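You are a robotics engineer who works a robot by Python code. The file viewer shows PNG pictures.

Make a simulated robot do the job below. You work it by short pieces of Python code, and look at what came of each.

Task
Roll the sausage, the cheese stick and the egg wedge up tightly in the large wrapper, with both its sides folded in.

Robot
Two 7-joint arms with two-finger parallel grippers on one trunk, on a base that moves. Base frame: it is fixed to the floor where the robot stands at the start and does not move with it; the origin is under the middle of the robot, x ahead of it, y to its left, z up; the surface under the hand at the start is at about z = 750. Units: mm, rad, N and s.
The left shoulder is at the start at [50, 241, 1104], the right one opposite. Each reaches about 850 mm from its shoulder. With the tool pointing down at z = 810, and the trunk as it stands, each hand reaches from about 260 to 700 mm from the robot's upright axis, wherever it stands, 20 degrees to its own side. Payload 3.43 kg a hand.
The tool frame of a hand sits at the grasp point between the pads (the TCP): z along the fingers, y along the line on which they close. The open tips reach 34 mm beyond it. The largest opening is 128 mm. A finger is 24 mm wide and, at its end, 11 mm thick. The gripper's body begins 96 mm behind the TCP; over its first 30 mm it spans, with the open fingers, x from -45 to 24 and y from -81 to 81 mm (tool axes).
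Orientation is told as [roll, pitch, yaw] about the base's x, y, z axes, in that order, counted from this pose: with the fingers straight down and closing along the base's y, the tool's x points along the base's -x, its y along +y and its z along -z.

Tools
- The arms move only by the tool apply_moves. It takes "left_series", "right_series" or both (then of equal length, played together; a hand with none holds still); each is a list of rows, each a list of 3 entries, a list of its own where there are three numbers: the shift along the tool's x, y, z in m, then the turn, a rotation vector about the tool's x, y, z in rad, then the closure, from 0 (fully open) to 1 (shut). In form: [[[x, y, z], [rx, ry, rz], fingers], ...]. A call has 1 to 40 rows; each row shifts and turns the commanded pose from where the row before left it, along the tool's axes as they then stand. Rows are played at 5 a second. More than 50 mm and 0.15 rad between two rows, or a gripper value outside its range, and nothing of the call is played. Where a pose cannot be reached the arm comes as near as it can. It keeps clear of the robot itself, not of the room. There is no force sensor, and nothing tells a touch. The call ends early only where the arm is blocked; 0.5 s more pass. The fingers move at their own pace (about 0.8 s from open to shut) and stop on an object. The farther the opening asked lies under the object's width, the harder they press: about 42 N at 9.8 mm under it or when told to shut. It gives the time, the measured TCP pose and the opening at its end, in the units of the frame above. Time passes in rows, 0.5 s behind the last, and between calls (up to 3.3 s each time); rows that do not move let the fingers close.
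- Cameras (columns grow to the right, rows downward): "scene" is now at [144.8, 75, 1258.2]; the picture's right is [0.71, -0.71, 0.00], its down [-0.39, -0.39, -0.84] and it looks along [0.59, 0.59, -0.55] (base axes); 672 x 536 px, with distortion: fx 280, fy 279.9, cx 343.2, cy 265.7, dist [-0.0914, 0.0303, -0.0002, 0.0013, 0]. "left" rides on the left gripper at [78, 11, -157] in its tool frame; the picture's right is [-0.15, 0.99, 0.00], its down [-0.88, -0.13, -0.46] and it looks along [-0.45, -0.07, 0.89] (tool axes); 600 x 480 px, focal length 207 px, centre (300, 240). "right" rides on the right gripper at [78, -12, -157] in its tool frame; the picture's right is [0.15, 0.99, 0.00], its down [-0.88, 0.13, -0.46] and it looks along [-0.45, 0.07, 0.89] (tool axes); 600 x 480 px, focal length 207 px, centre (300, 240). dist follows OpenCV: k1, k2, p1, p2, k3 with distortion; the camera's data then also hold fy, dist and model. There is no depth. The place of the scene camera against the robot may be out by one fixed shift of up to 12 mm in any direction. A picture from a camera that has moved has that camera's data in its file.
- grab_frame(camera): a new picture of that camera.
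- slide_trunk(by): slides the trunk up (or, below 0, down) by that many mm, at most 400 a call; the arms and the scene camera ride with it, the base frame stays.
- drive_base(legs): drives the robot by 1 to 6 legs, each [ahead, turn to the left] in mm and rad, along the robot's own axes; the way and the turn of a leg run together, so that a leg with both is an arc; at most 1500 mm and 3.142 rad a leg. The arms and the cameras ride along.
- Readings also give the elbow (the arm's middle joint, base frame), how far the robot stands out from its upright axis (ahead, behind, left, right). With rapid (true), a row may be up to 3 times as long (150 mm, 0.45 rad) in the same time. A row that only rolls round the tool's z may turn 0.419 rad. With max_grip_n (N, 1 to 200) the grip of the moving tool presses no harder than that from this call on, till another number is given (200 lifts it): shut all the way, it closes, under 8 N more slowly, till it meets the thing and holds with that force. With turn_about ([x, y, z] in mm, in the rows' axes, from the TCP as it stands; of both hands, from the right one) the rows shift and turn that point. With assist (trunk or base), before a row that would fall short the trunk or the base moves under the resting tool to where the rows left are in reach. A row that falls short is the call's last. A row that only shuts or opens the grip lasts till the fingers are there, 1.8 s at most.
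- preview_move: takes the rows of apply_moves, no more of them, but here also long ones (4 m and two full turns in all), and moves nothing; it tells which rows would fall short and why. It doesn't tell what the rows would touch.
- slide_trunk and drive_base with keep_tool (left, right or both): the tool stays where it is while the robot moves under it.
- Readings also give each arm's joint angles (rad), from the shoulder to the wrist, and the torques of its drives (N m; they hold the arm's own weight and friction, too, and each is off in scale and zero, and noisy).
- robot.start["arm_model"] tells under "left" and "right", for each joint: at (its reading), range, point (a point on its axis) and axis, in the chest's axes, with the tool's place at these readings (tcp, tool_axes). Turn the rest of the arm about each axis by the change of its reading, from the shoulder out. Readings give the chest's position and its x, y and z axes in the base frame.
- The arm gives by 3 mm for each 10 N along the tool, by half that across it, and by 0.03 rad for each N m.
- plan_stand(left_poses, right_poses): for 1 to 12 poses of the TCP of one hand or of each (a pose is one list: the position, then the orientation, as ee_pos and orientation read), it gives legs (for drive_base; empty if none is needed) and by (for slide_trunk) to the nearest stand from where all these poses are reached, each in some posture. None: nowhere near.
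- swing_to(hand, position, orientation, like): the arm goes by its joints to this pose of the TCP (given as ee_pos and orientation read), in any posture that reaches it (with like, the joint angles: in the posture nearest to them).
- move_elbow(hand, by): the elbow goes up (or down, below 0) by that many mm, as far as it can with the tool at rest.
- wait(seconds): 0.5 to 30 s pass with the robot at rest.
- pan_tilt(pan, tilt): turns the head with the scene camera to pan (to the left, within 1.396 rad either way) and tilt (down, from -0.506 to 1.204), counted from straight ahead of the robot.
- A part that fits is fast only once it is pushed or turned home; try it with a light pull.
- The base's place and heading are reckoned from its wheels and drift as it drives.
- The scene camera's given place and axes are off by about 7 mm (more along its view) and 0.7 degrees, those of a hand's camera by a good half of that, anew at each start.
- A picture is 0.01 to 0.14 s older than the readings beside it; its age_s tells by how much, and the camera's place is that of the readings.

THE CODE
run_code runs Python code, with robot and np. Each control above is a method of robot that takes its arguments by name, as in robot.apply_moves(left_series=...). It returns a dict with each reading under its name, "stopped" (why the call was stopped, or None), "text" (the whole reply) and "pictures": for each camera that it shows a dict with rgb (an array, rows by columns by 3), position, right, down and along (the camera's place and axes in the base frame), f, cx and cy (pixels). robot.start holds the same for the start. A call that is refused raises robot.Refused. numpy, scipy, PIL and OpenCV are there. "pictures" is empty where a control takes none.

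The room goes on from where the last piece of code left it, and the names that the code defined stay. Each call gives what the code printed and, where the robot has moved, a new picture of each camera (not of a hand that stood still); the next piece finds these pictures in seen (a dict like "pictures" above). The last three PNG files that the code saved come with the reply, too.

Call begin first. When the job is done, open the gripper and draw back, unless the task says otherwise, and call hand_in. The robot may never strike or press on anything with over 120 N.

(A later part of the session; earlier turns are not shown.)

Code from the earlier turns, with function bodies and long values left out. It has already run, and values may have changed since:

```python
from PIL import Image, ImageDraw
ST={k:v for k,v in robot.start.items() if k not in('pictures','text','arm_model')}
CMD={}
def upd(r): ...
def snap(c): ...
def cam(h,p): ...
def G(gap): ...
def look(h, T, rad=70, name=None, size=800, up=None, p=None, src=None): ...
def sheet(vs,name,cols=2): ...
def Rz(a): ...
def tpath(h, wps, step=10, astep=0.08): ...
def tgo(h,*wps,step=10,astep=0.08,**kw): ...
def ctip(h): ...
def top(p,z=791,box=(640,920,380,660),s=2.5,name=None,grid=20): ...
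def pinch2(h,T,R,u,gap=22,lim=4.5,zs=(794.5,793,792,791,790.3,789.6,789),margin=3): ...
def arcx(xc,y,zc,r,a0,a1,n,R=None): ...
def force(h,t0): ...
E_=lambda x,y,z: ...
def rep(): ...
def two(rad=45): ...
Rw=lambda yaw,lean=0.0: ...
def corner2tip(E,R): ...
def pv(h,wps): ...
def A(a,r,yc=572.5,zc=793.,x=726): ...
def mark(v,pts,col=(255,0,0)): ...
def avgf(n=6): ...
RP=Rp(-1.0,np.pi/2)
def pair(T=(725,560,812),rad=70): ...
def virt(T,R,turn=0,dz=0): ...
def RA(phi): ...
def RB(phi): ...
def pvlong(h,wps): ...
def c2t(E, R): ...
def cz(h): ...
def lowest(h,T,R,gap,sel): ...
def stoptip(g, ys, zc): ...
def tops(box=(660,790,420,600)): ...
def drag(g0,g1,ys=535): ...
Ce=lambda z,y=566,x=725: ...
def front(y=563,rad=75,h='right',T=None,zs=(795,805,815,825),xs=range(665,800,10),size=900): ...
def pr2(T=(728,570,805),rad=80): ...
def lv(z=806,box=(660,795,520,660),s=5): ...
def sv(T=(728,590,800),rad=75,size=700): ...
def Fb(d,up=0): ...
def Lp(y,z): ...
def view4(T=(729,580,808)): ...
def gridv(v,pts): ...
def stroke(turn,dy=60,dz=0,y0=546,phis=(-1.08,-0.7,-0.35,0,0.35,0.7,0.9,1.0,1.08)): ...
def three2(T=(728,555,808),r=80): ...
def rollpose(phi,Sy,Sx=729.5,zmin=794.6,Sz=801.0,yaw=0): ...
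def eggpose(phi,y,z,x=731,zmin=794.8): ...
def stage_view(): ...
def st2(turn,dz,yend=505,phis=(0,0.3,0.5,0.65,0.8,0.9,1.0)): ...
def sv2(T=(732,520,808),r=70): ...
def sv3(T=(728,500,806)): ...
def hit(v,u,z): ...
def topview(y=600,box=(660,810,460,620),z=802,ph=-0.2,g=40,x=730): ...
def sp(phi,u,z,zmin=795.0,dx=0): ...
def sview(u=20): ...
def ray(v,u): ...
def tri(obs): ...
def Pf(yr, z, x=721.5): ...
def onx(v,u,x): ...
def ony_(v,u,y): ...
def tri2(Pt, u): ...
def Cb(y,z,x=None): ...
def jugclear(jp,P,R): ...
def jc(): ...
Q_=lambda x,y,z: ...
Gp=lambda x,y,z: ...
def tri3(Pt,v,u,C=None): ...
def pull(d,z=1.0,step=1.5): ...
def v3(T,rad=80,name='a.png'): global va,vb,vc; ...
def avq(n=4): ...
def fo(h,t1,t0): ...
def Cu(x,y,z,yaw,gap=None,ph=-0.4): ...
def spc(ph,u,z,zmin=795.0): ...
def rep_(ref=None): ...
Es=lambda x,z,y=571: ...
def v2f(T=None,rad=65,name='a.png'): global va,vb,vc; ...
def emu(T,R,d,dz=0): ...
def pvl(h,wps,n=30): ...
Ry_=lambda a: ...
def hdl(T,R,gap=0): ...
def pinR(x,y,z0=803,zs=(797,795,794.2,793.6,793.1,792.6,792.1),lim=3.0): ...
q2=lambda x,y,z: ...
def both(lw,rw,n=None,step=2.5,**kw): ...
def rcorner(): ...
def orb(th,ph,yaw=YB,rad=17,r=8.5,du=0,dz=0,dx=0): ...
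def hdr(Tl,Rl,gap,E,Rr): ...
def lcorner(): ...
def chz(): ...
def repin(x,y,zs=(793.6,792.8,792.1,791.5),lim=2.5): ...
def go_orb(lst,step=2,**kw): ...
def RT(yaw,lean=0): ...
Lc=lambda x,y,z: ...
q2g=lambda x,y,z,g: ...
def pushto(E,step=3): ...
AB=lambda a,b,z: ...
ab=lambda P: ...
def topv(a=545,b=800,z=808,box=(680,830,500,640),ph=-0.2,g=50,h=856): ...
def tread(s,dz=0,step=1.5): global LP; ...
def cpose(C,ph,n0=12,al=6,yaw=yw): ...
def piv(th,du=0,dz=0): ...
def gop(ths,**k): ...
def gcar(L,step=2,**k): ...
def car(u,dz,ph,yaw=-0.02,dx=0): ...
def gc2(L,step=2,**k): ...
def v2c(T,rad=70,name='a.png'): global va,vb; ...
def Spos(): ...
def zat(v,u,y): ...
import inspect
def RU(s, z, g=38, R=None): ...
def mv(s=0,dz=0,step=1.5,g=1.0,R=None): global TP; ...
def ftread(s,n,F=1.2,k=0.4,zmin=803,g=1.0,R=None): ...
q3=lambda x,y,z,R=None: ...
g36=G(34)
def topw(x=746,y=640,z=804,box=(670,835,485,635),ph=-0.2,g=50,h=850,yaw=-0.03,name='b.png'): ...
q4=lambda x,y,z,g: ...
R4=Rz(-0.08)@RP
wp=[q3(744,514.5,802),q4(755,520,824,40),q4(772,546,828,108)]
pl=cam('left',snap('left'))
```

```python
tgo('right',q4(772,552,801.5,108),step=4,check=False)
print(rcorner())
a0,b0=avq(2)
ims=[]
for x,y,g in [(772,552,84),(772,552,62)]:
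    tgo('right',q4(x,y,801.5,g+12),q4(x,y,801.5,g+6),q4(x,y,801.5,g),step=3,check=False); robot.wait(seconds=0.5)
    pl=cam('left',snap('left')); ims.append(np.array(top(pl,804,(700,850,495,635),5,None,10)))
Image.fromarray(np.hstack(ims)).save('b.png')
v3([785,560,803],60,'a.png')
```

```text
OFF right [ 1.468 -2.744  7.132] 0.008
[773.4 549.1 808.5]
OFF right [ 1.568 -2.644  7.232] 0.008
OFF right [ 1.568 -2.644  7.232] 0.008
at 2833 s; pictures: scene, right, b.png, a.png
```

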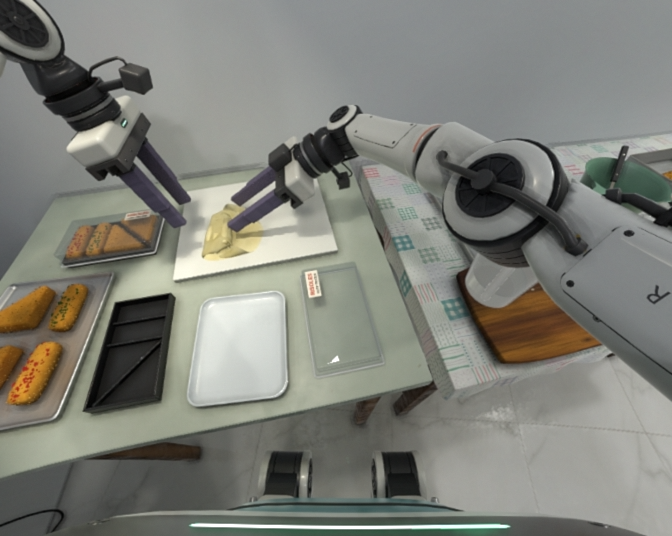

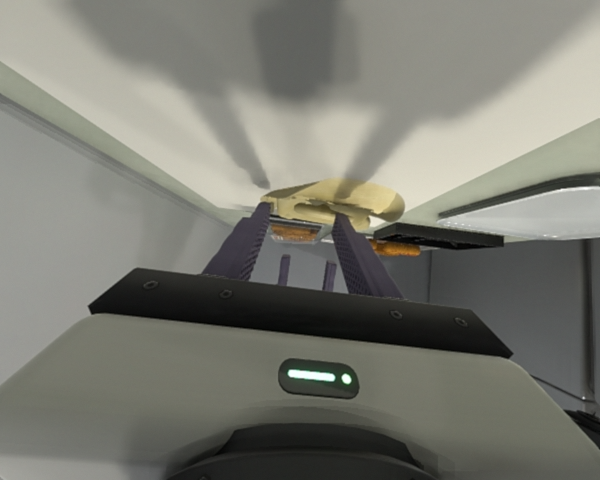

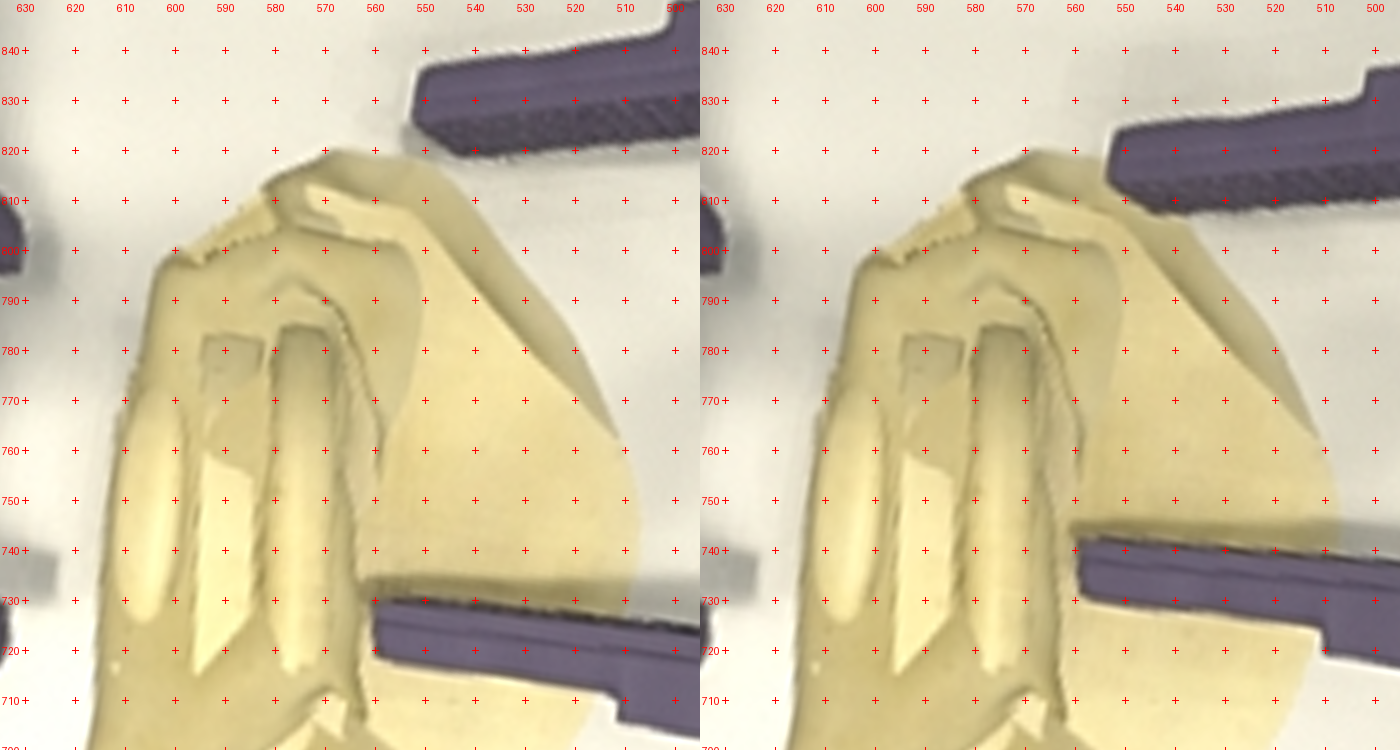

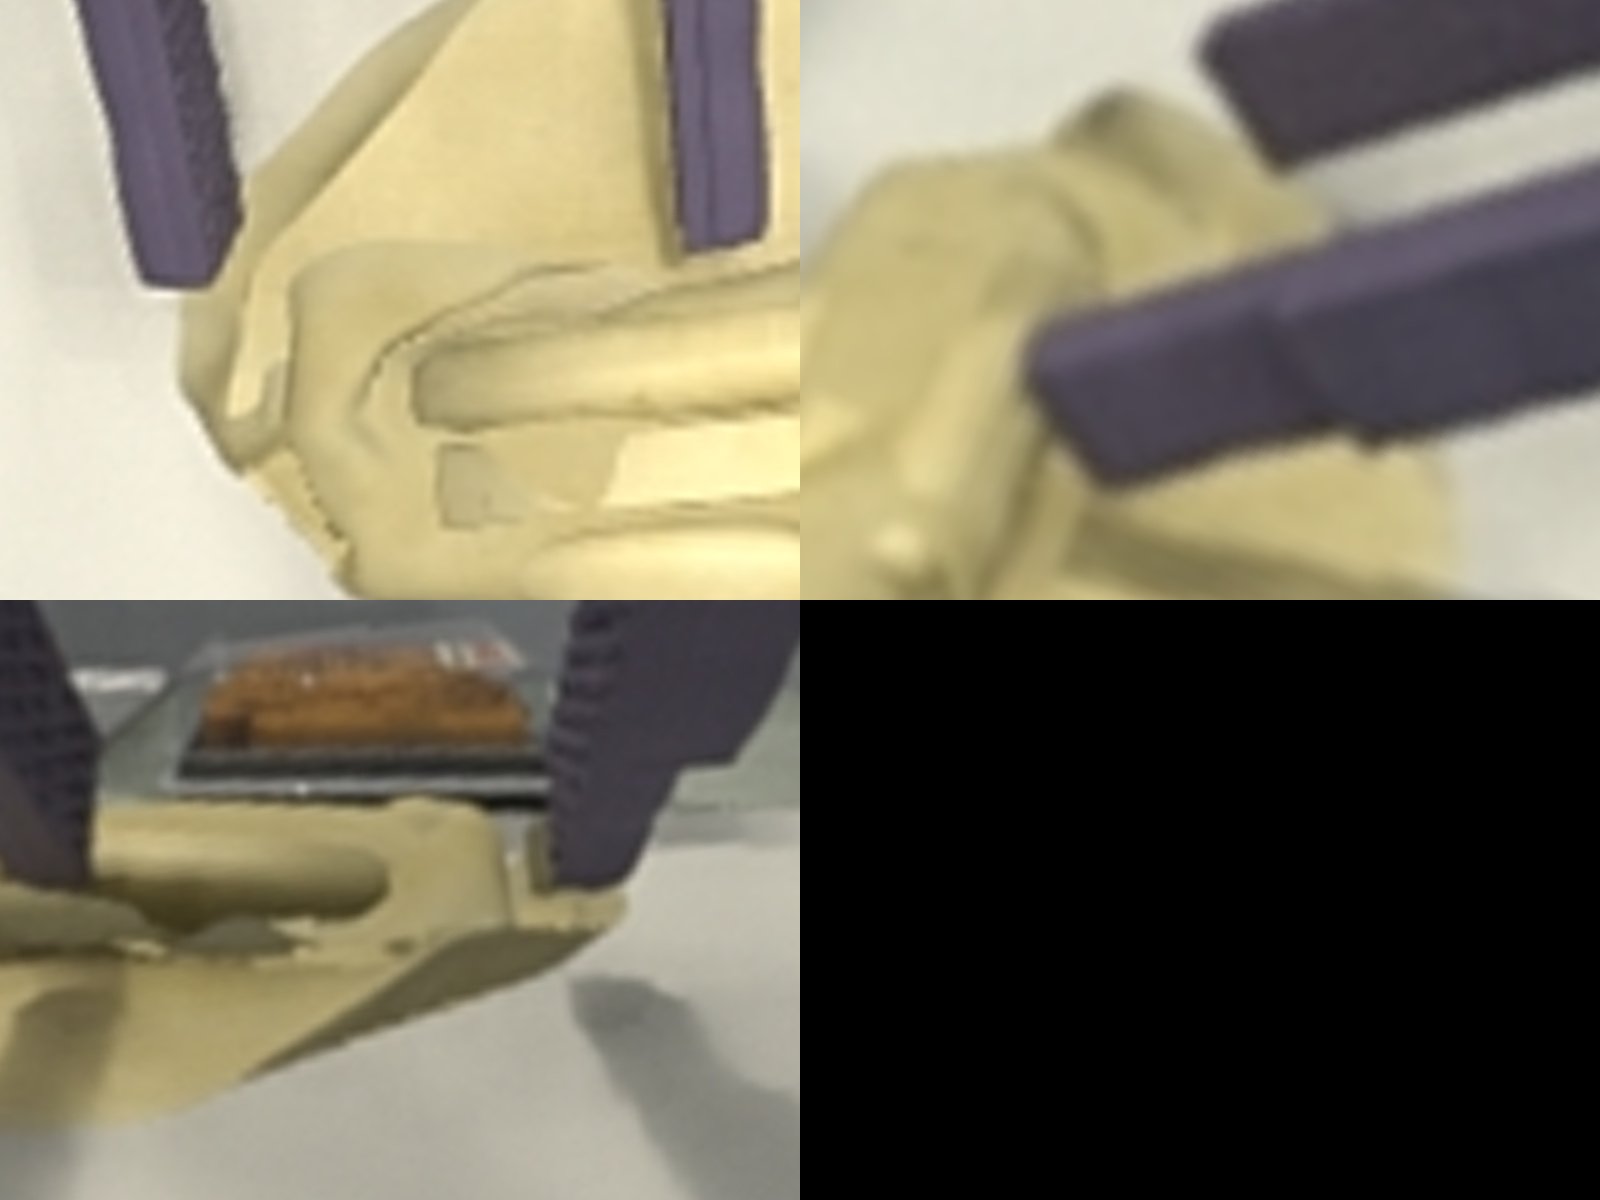

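```python
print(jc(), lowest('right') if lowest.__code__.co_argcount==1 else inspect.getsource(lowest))
r=upd(robot.wait(seconds=0.5)); print(r['text'][:2500])
```

```text
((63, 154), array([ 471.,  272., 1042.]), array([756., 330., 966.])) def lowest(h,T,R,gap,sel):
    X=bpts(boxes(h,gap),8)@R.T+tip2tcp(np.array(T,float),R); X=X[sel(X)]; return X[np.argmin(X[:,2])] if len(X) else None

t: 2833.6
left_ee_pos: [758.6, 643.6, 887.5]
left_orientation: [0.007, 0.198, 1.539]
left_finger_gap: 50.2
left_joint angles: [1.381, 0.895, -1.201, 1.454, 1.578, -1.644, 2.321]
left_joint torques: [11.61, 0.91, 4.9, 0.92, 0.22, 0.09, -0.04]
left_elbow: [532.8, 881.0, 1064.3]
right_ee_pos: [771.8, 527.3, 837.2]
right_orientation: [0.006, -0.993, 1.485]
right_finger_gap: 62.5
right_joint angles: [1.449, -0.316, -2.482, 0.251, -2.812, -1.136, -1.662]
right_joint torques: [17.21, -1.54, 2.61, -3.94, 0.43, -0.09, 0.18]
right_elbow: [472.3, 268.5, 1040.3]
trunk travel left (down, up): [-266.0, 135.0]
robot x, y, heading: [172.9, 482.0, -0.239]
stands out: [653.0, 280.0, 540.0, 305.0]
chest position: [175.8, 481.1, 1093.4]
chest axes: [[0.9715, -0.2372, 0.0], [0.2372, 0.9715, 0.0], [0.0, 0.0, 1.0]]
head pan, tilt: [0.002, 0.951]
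at 2834 s; pictures: scene
```

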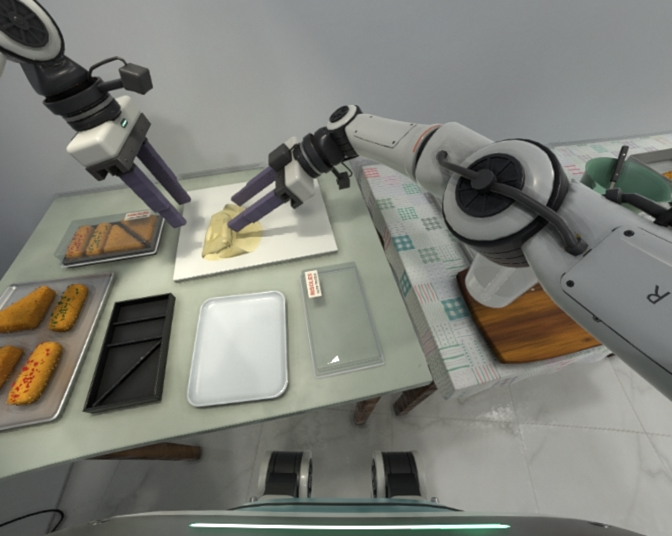

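```python
R4=Rz(-0.22)@RP
tgo('right',(ctip('right')+[0,-3,14],None,G(66)),q4(797,549,822,62),step=5,check=False,tol=20)
print(rcorner(),ST['right_joint angles'][3],jc()[0])
```

```text
[797.8 544.5 828.2] 0.522 (71, 147)
at 2836 s; pictures: scene, right
```

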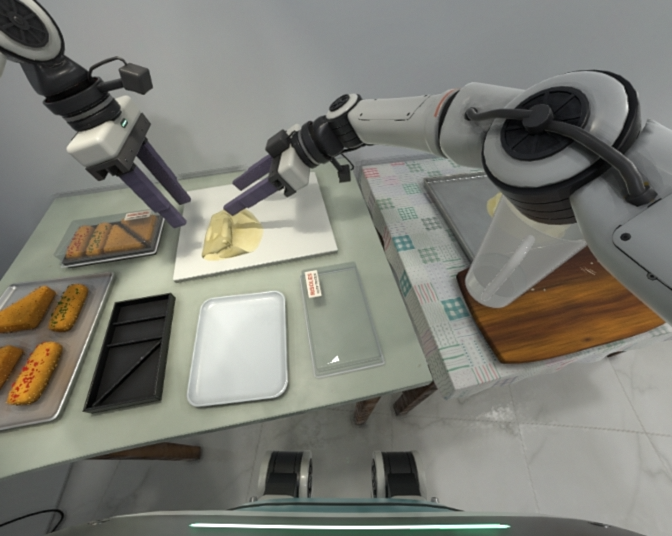

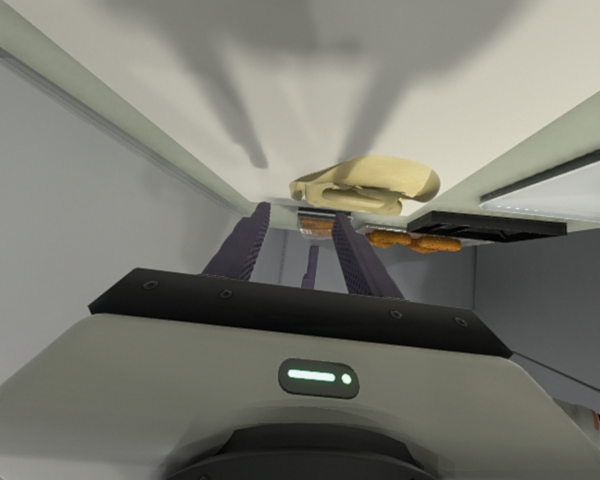

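```python
CMD.pop('right',None); CMD.pop('left',None)
R4=Rz(-0.25)@RP
wp=[q4(792,550,815,66),q4(792,550,798,66)]
print(pvl('right',tpath('right',wp)))
tgo('right',*wp,step=3,check=True,tol=6)
print(rcorner(),ST['right_joint angles'][3],jc()[0])
pl=cam('left',snap('left')); top(pl,804,(700,850,495,635),5,None,10).save('b.png')
v3([785,560,803],60,'a.png')
```

```text
4 rows: every row is in reach
[791.6 551.  798.2] 0.538 (58, 144)
at 2839 s; pictures: scene, right, b.png, a.png
```

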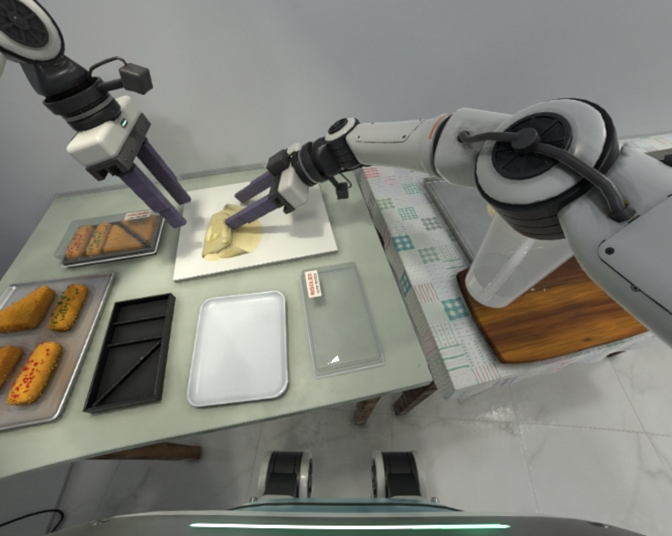

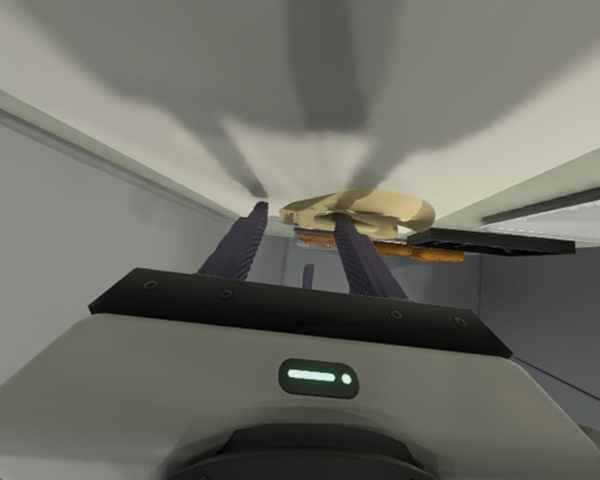

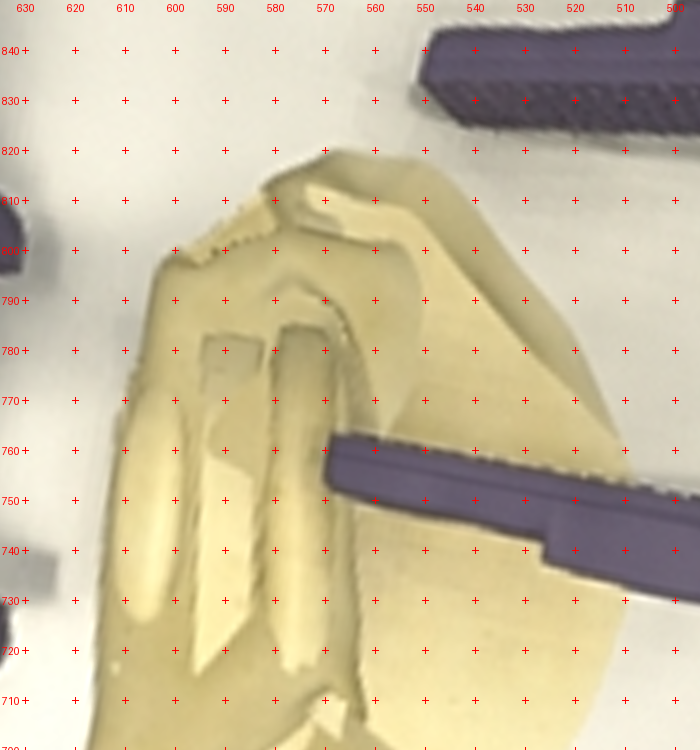

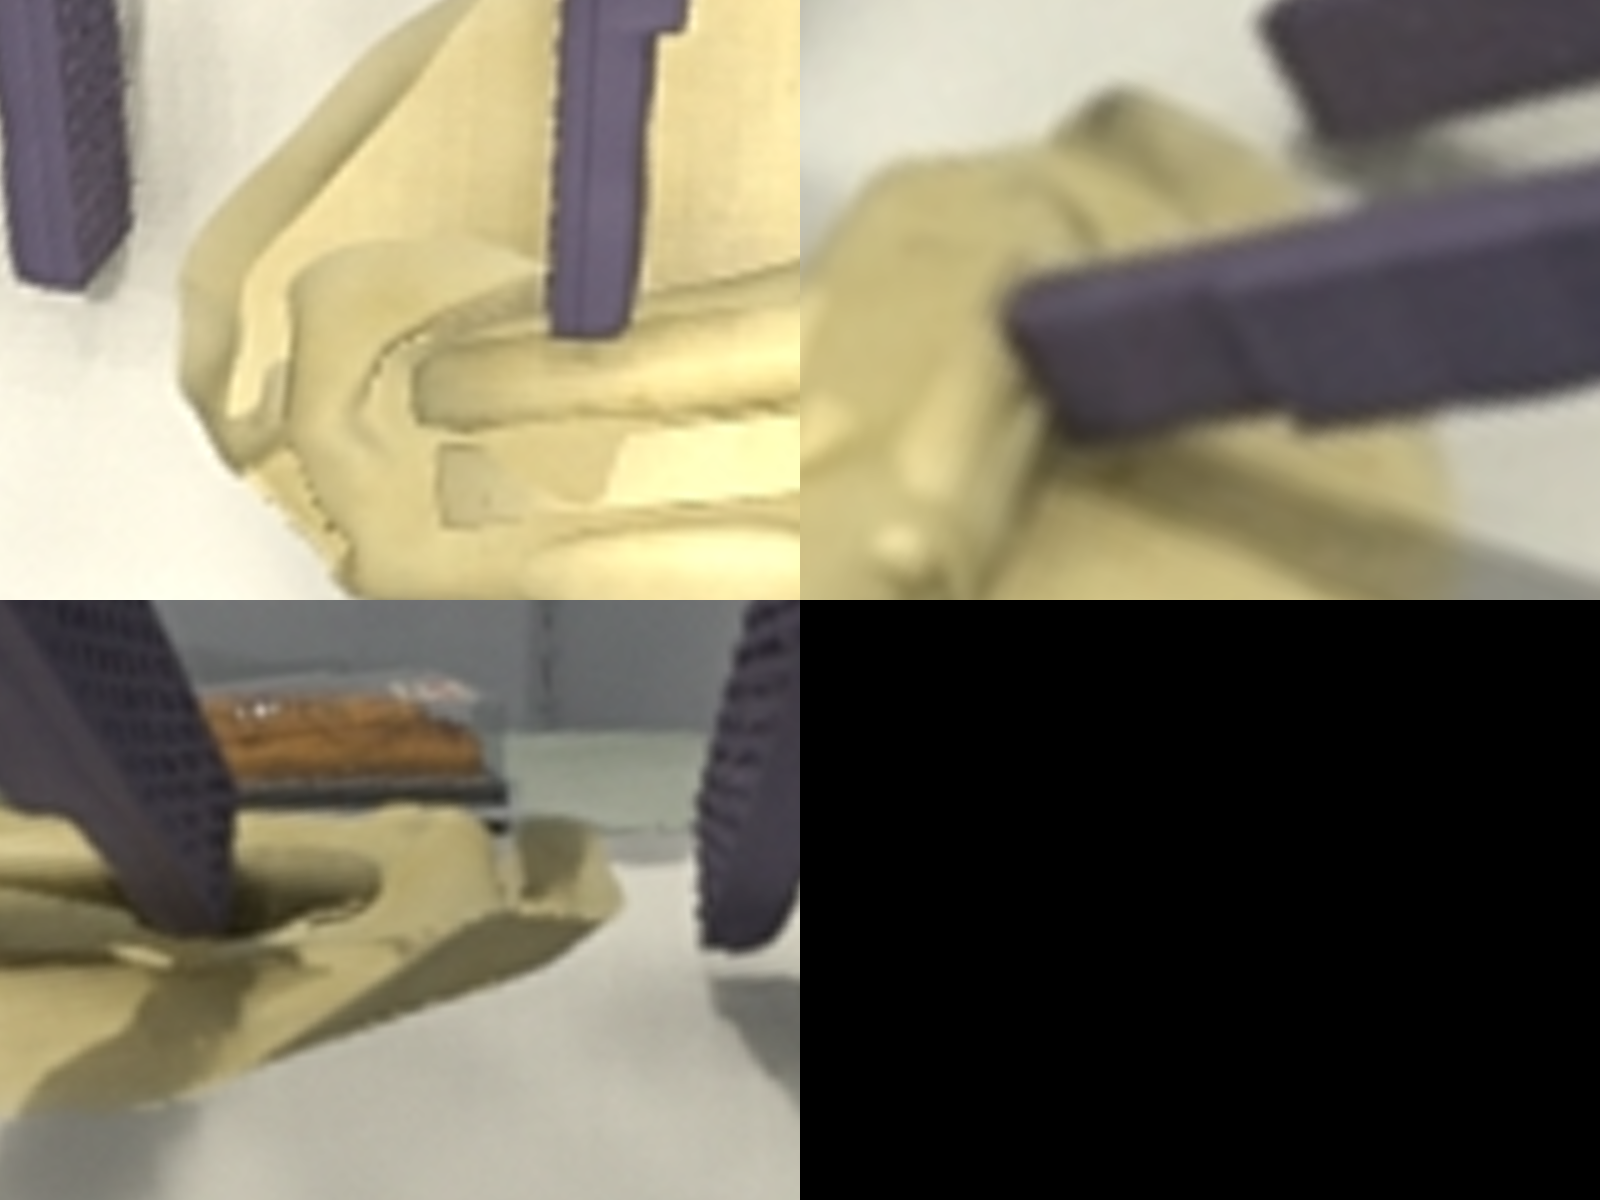

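```python
yw2=-0.03
Rv=Rz(yw2)@RB(0.0); fb=np.array([-np.sin(yw2),np.cos(yw2),0.])
TP=np.array([738,594,822.])
tgo('left',(TP+[0,4,14],Rv,1.0),(TP,Rv,1.0),step=8,tol=8)
a0,b0=avq(3)
for i in range(10):
    f=mv(0,-4.5 if i<2 else -1.0)
    if f[2]<-1.5: break
def farpad(x,y,z,g,yaw):
    R=Rz(yaw)@RP; c=np.array([x,y,z])-g/2*np.array([np.cos(yaw),np.sin(yaw),0]); return (corner2tip(c,R),R,G(g))
ims=[]
for w in [[(818,546,799,62,-0.22),(812,548,801,58,-0.2)],[(806,549,803,54,-0.18),(800,550,804,50,-0.16)]]:
    tgo('right',*[farpad(*k) for k in w],step=1.5,check=False,tol=6,margin=2)
    print(rcorner(),ST['right_finger_gap'])
    ims.append(look('right',[790,555,803],45)); ims.append(look('left',[790,555,803],45,up=[0,-1,0]))
sheet(ims,'a.png')
```

```text
[738.  594.  817.5] [738.9 593.5 817.7] [-0.09 -0.51 -0.36] [-0.12 -0.17  0.01]
[738. 594. 813.] [739.9 591.9 812.2] [-0.   -0.47 -0.14] [ 0.5   0.24 -0.03]
[738. 594. 812.] [740.  594.  810.8] [-0.24  0.33 -0.09] [-0.11 -0.14 -0.03]
[738. 594. 811.] [738.9 593.1 811.1] [-0.04 -0.11 -0.34] [-0.56 -0.54  0.69]
[738. 594. 810.] [738.9 592.5 810.5] [-0.1   0.04 -0.91] [-0.15 -0.11  0.29]
[738. 594. 809.] [738.8 592.6 810.2] [ 0.09 -0.08 -1.88] [ 0.35  0.31 -0.09]
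[784.6 554.8 800.7] 56.6
[775.  555.2 804.8] 49.7
at 2854 s; pictures: scene, right, left, a.png
```

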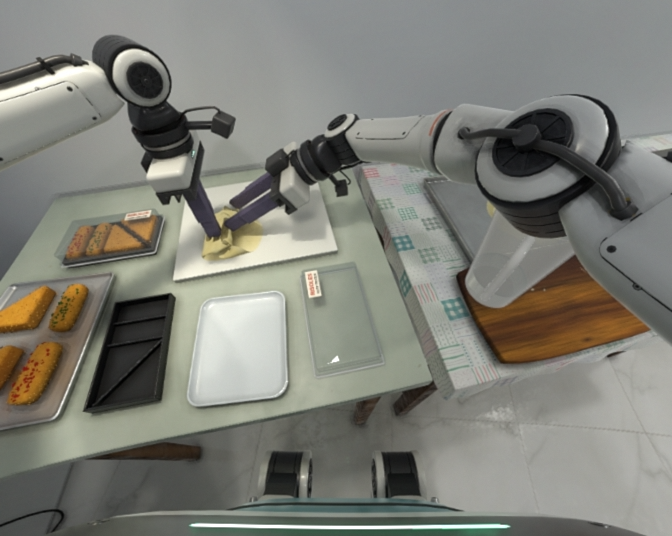

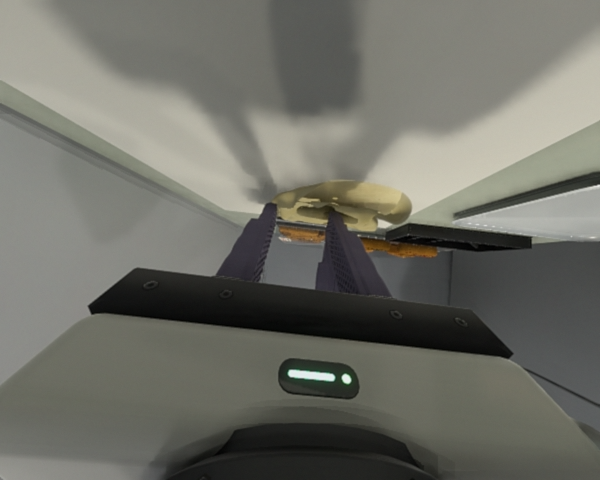

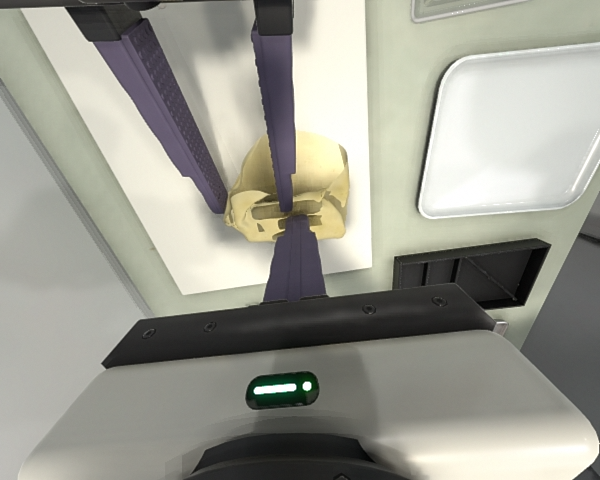

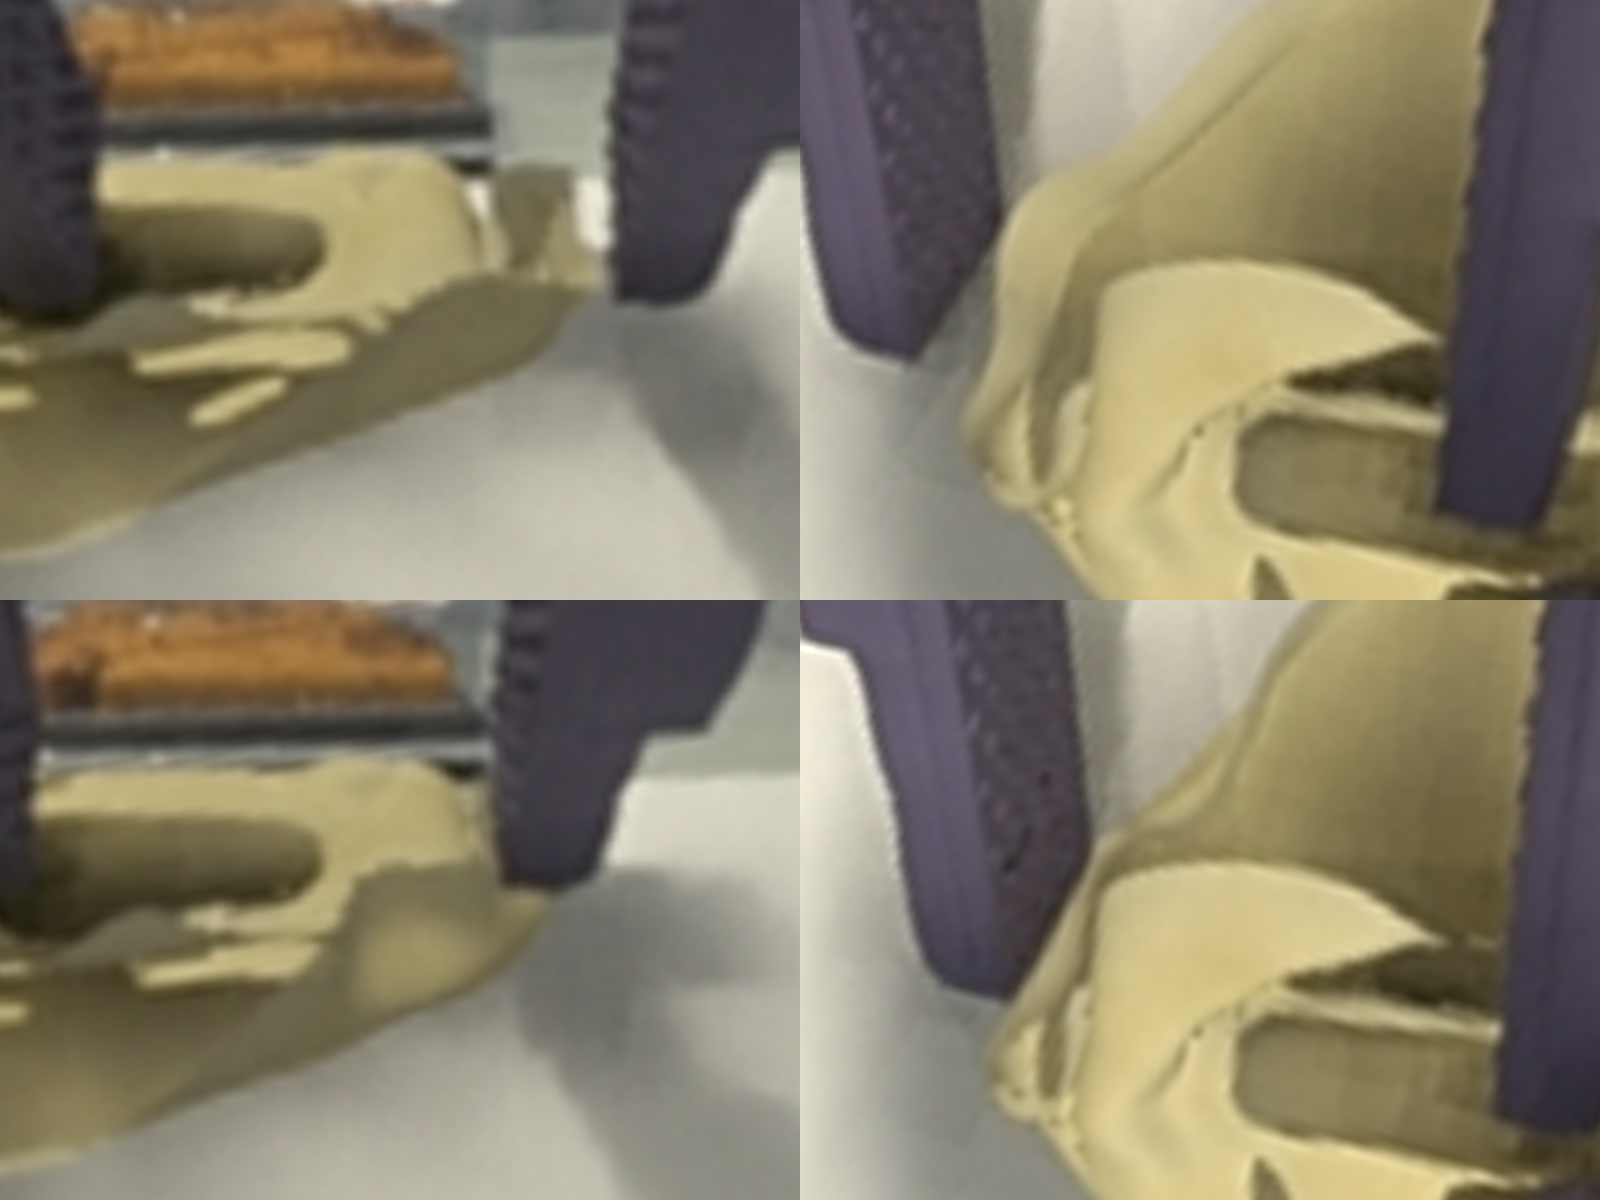

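```python
ims=[]
for w in [[(794,550,803.5,45,-0.14),(789,550,802.5,41,-0.12)],[(784,550.5,801,37,-0.10),(779,551,799.5,33,-0.08)]]:
    tgo('right',*[farpad(*k) for k in w],step=1.5,check=False,tol=6,margin=2)
    print(rcorner(),ST['right_finger_gap'])
    ims.append(look('right',[785,555,803],45)); ims.append(look('left',[785,555,803],45,up=[0,-1,0]))
sheet(ims,'a.png')
```

```text
[769.4 554.2 801.5] 40.5
[763.8 553.3 798.6] 32.6
at 2857 s; pictures: scene, right, a.png
```

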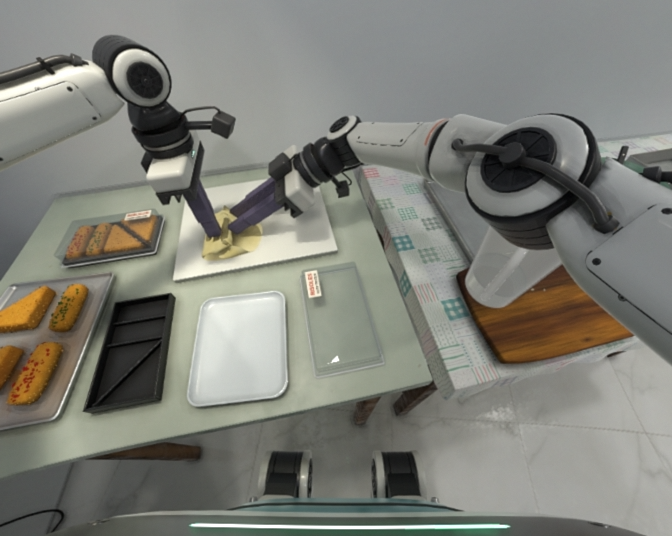

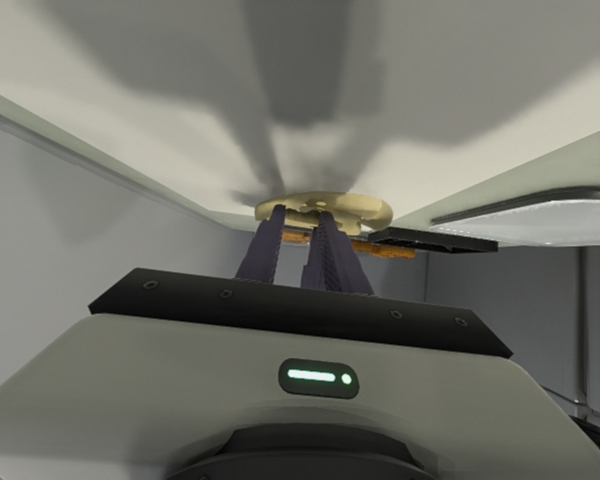

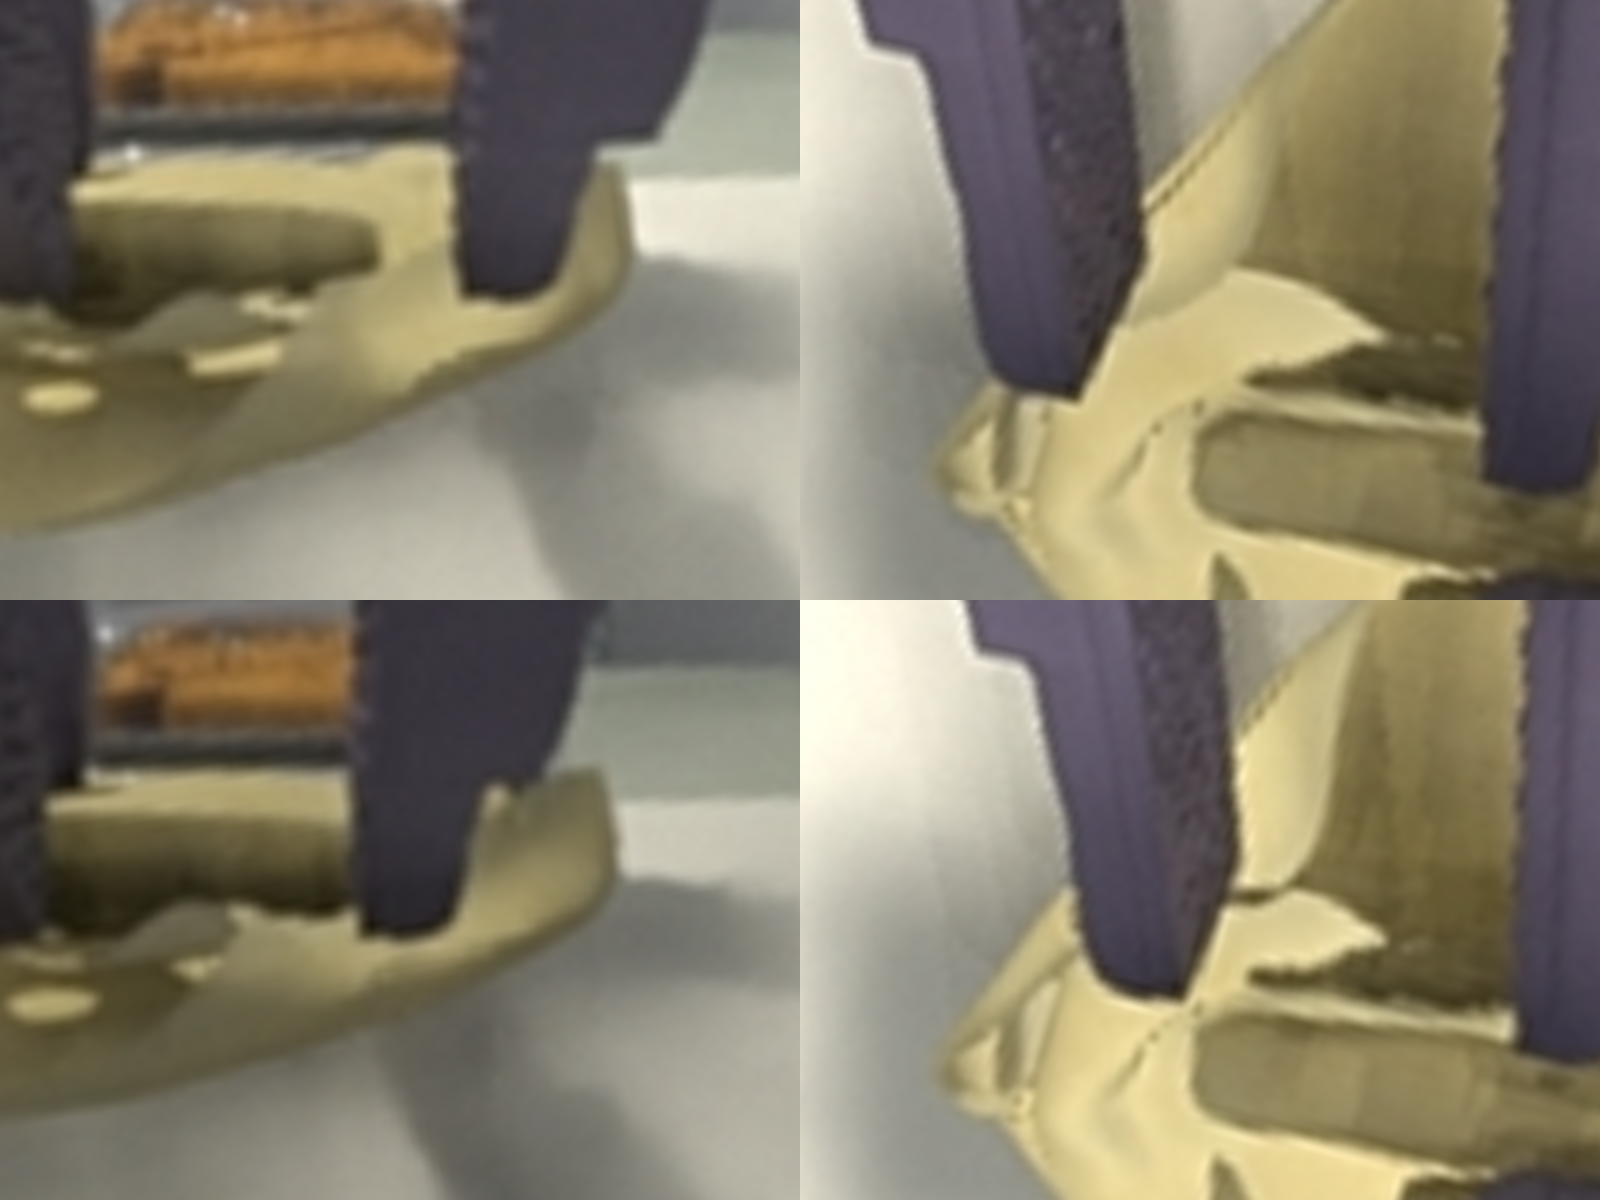

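```python
tgo('right',farpad(777,552,798.8,26,-0.18),farpad(776,553.5,798.3,22,-0.24),step=1.5,check=False,tol=6,margin=2)
print(rcorner(),ST['right_finger_gap'])
mv(0,10,step=3); 
TP=np.array([747,600,822.]); mv(0,0,step=4); mv(32,0,step=5); mv(0,-22,step=4)
a0,b0=avq(3)
for i in range(8):
    f=mv(0,-3 if i<2 else -1.0,step=1.5)
    if f[2]<-1.0: break
mv(0,1.5)
pl=cam('left',snap('left')); top(pl,804,(670,835,485,635),5.5,None,10).save('b.png')
v3([750,575,803],75,'a.png')
```

```text
[765.6 556.8 797.4] 21.7
[738. 594. 819.] [739.7 593.  819. ] [ 0.21 -0.57 -0.57] [-1.17 -0.54  1.36]
[747. 600. 822.] [748.1 598.7 821.8] [-0.26  0.01  0.11] [-1.97 -1.88  1.41]
[748. 632. 822.] [748.4 631.8 823. ] [ 0.28 -0.41 -0.65] [-1.76 -0.68  1.35]
[748. 632. 800.] [748.9 631.2 798.7] [-0.17  0.39 -0.28] [-2.26 -1.41  1.63]
[748. 632. 797.] [749.6 631.7 797. ] [-0.19  0.09  0.25] [-0.57 -0.37  0.2 ]
[748. 632. 794.] [748.2 631.6 792.9] [-0.23  0.19  0.33] [0.05 0.25 0.39]
[748. 632. 793.] [748.1 631.9 793.8] [-0.11  0.62  0.25] [ 0.48  0.13 -0.39]
[748. 632. 792.] [748.1 631.7 792.8] [-0.17 -0.11 -0.18] [-0.87 -0.47  1.15]
[748. 632. 791.] [748.1 631.6 792.5] [-0.21  0.04 -1.43] [-0.27 -0.04  0.38]
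[748.  632.  792.5] [747.9 631.6 793.4] [-0.24  0.51  0.72] [-0.17 -0.49  0.84]
at 2873 s; pictures: scene, right, left, b.png, a.png
```

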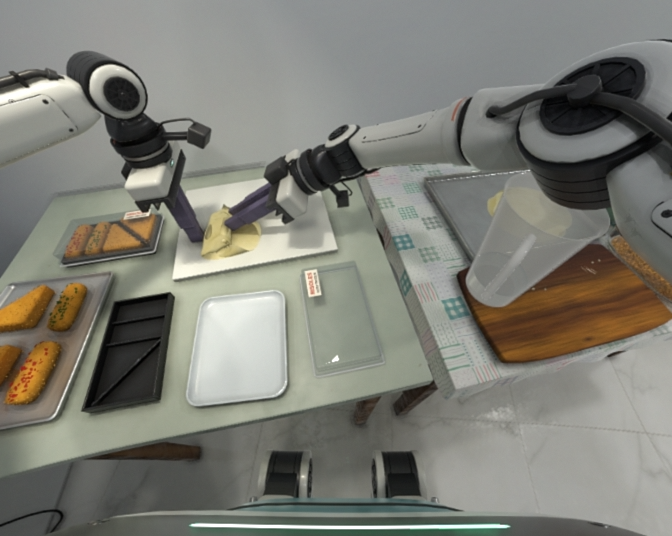

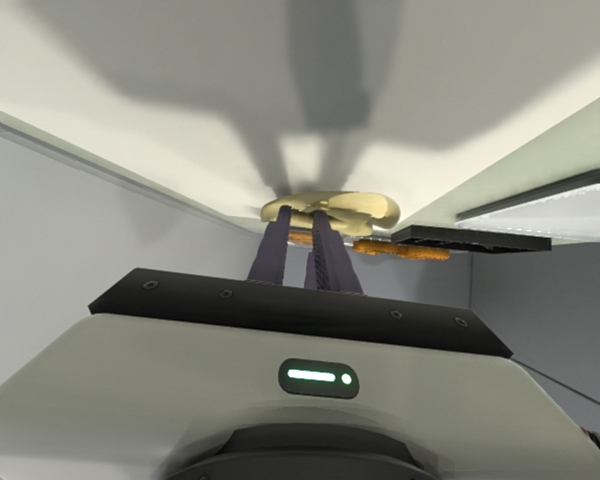

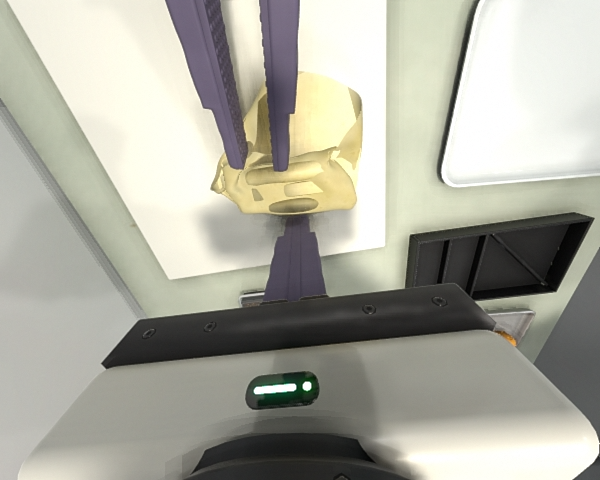

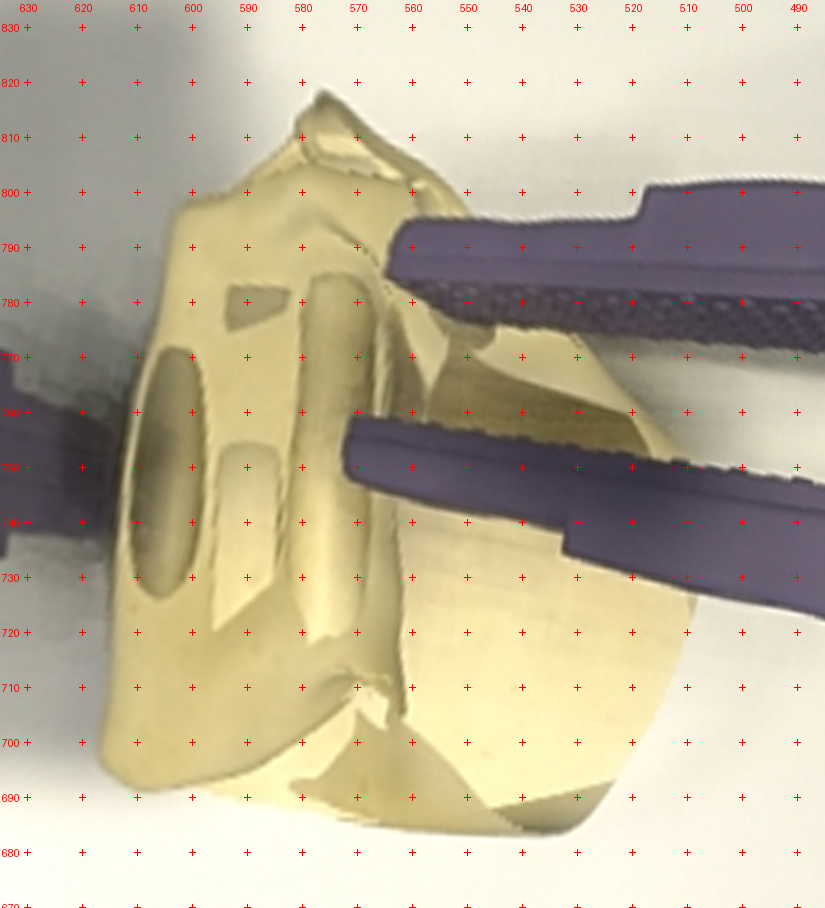

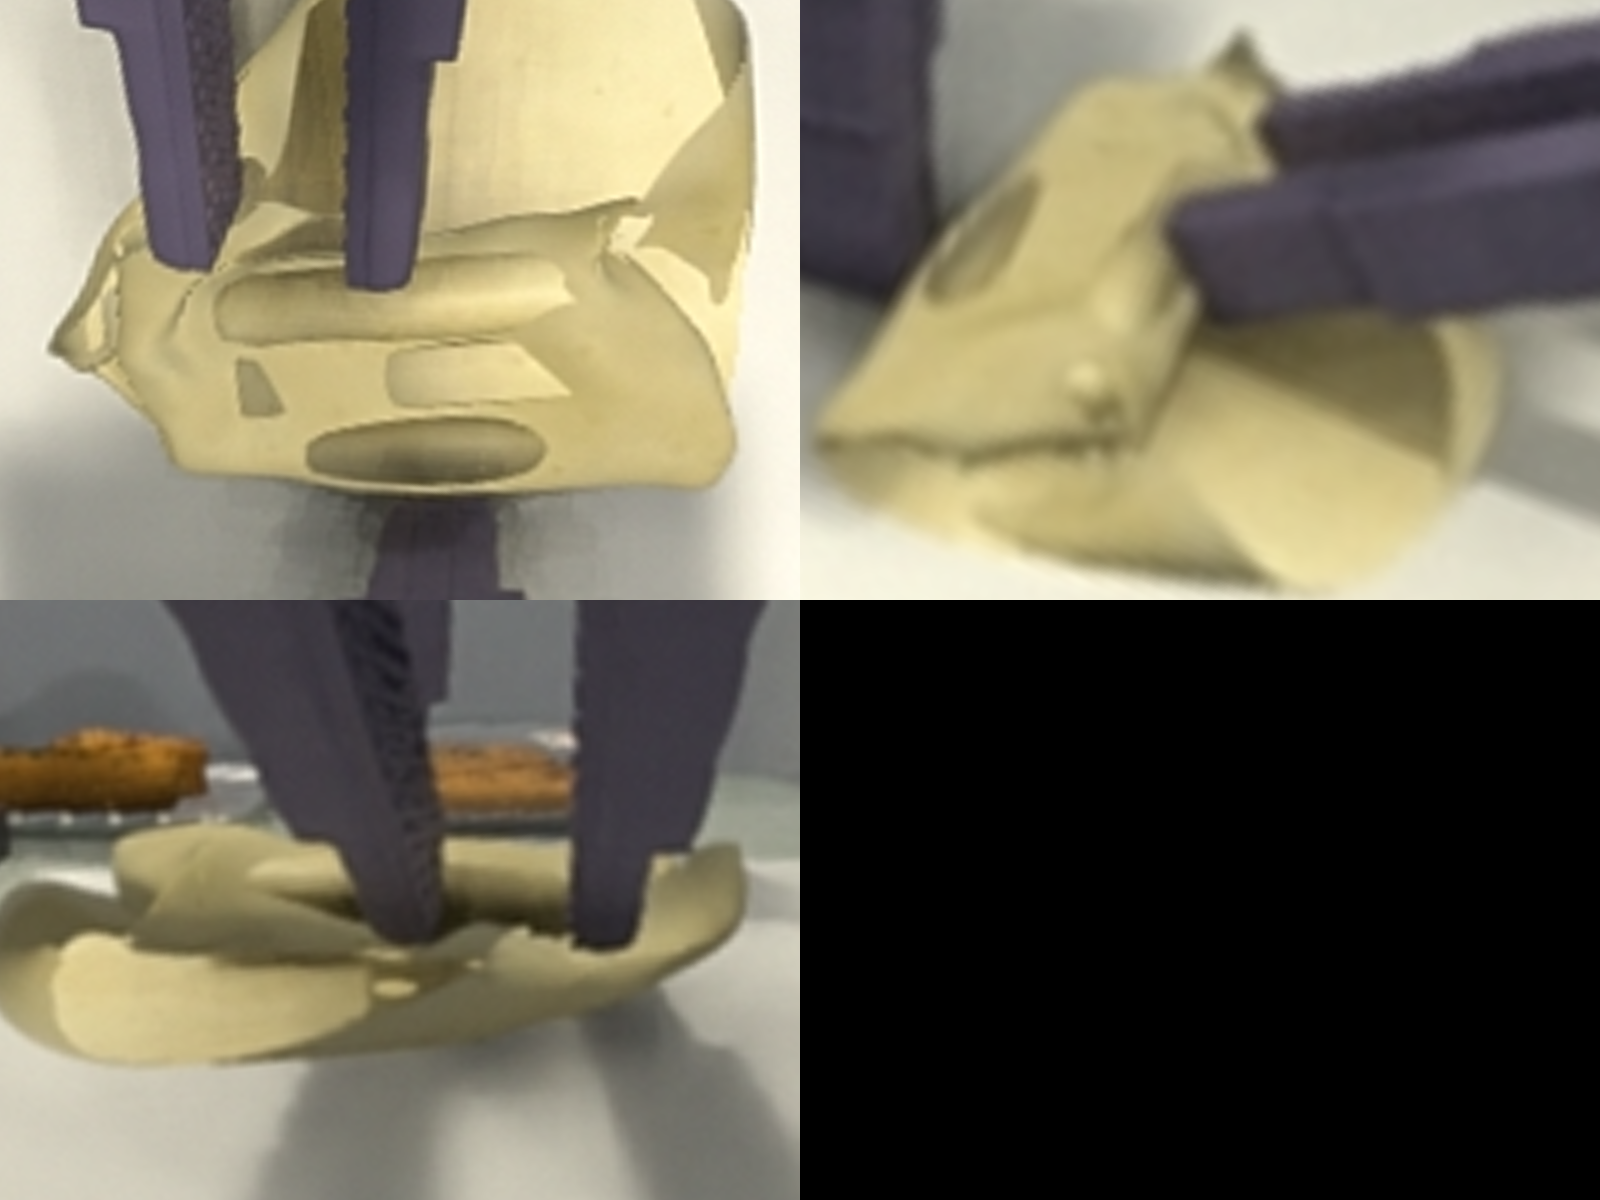

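```python
RPAD=np.array([781,552.5,798.3]); RG=28; RY=-0.24
tgo('right',farpad(*RPAD,RG,RY),step=1.5,check=False,tol=6,margin=2)
a0,b0=avq(3)
mv(-5,0,step=2)
for i in range(9):
    f=mv(-2,0,step=1.0)
    if f[1]<-2.5: break
pl=cam('left',snap('left')); top(pl,804,(670,835,485,635),5.5,None,10).save('b.png')
v3([750,575,803],75,'a.png')
```

```text
[747.8 627.  792.5] [747.9 626.7 792.3] [-0.   -0.02 -0.08] [ 1.43  1.12 -1.31]
[747.7 625.  792.5] [748.2 624.7 790.9] [-0.21 -0.25 -0.03] [ 0.83  0.9  -0.94]
[747.7 623.  792.5] [750.  623.2 792. ] [-0.1  -0.76 -0.14] [0.16 0.93 0.01]
[747.6 621.  792.5] [749.8 621.7 792.7] [-0.37 -1.64 -0.01] [ 1.71  3.64 -0.66]
[747.6 619.  792.5] [748.6 619.  792. ] [-0.67 -2.64  0.  ] [ 1.08  3.53 -0.62]
at 2882 s; pictures: scene, right, left, b.png, a.png
```

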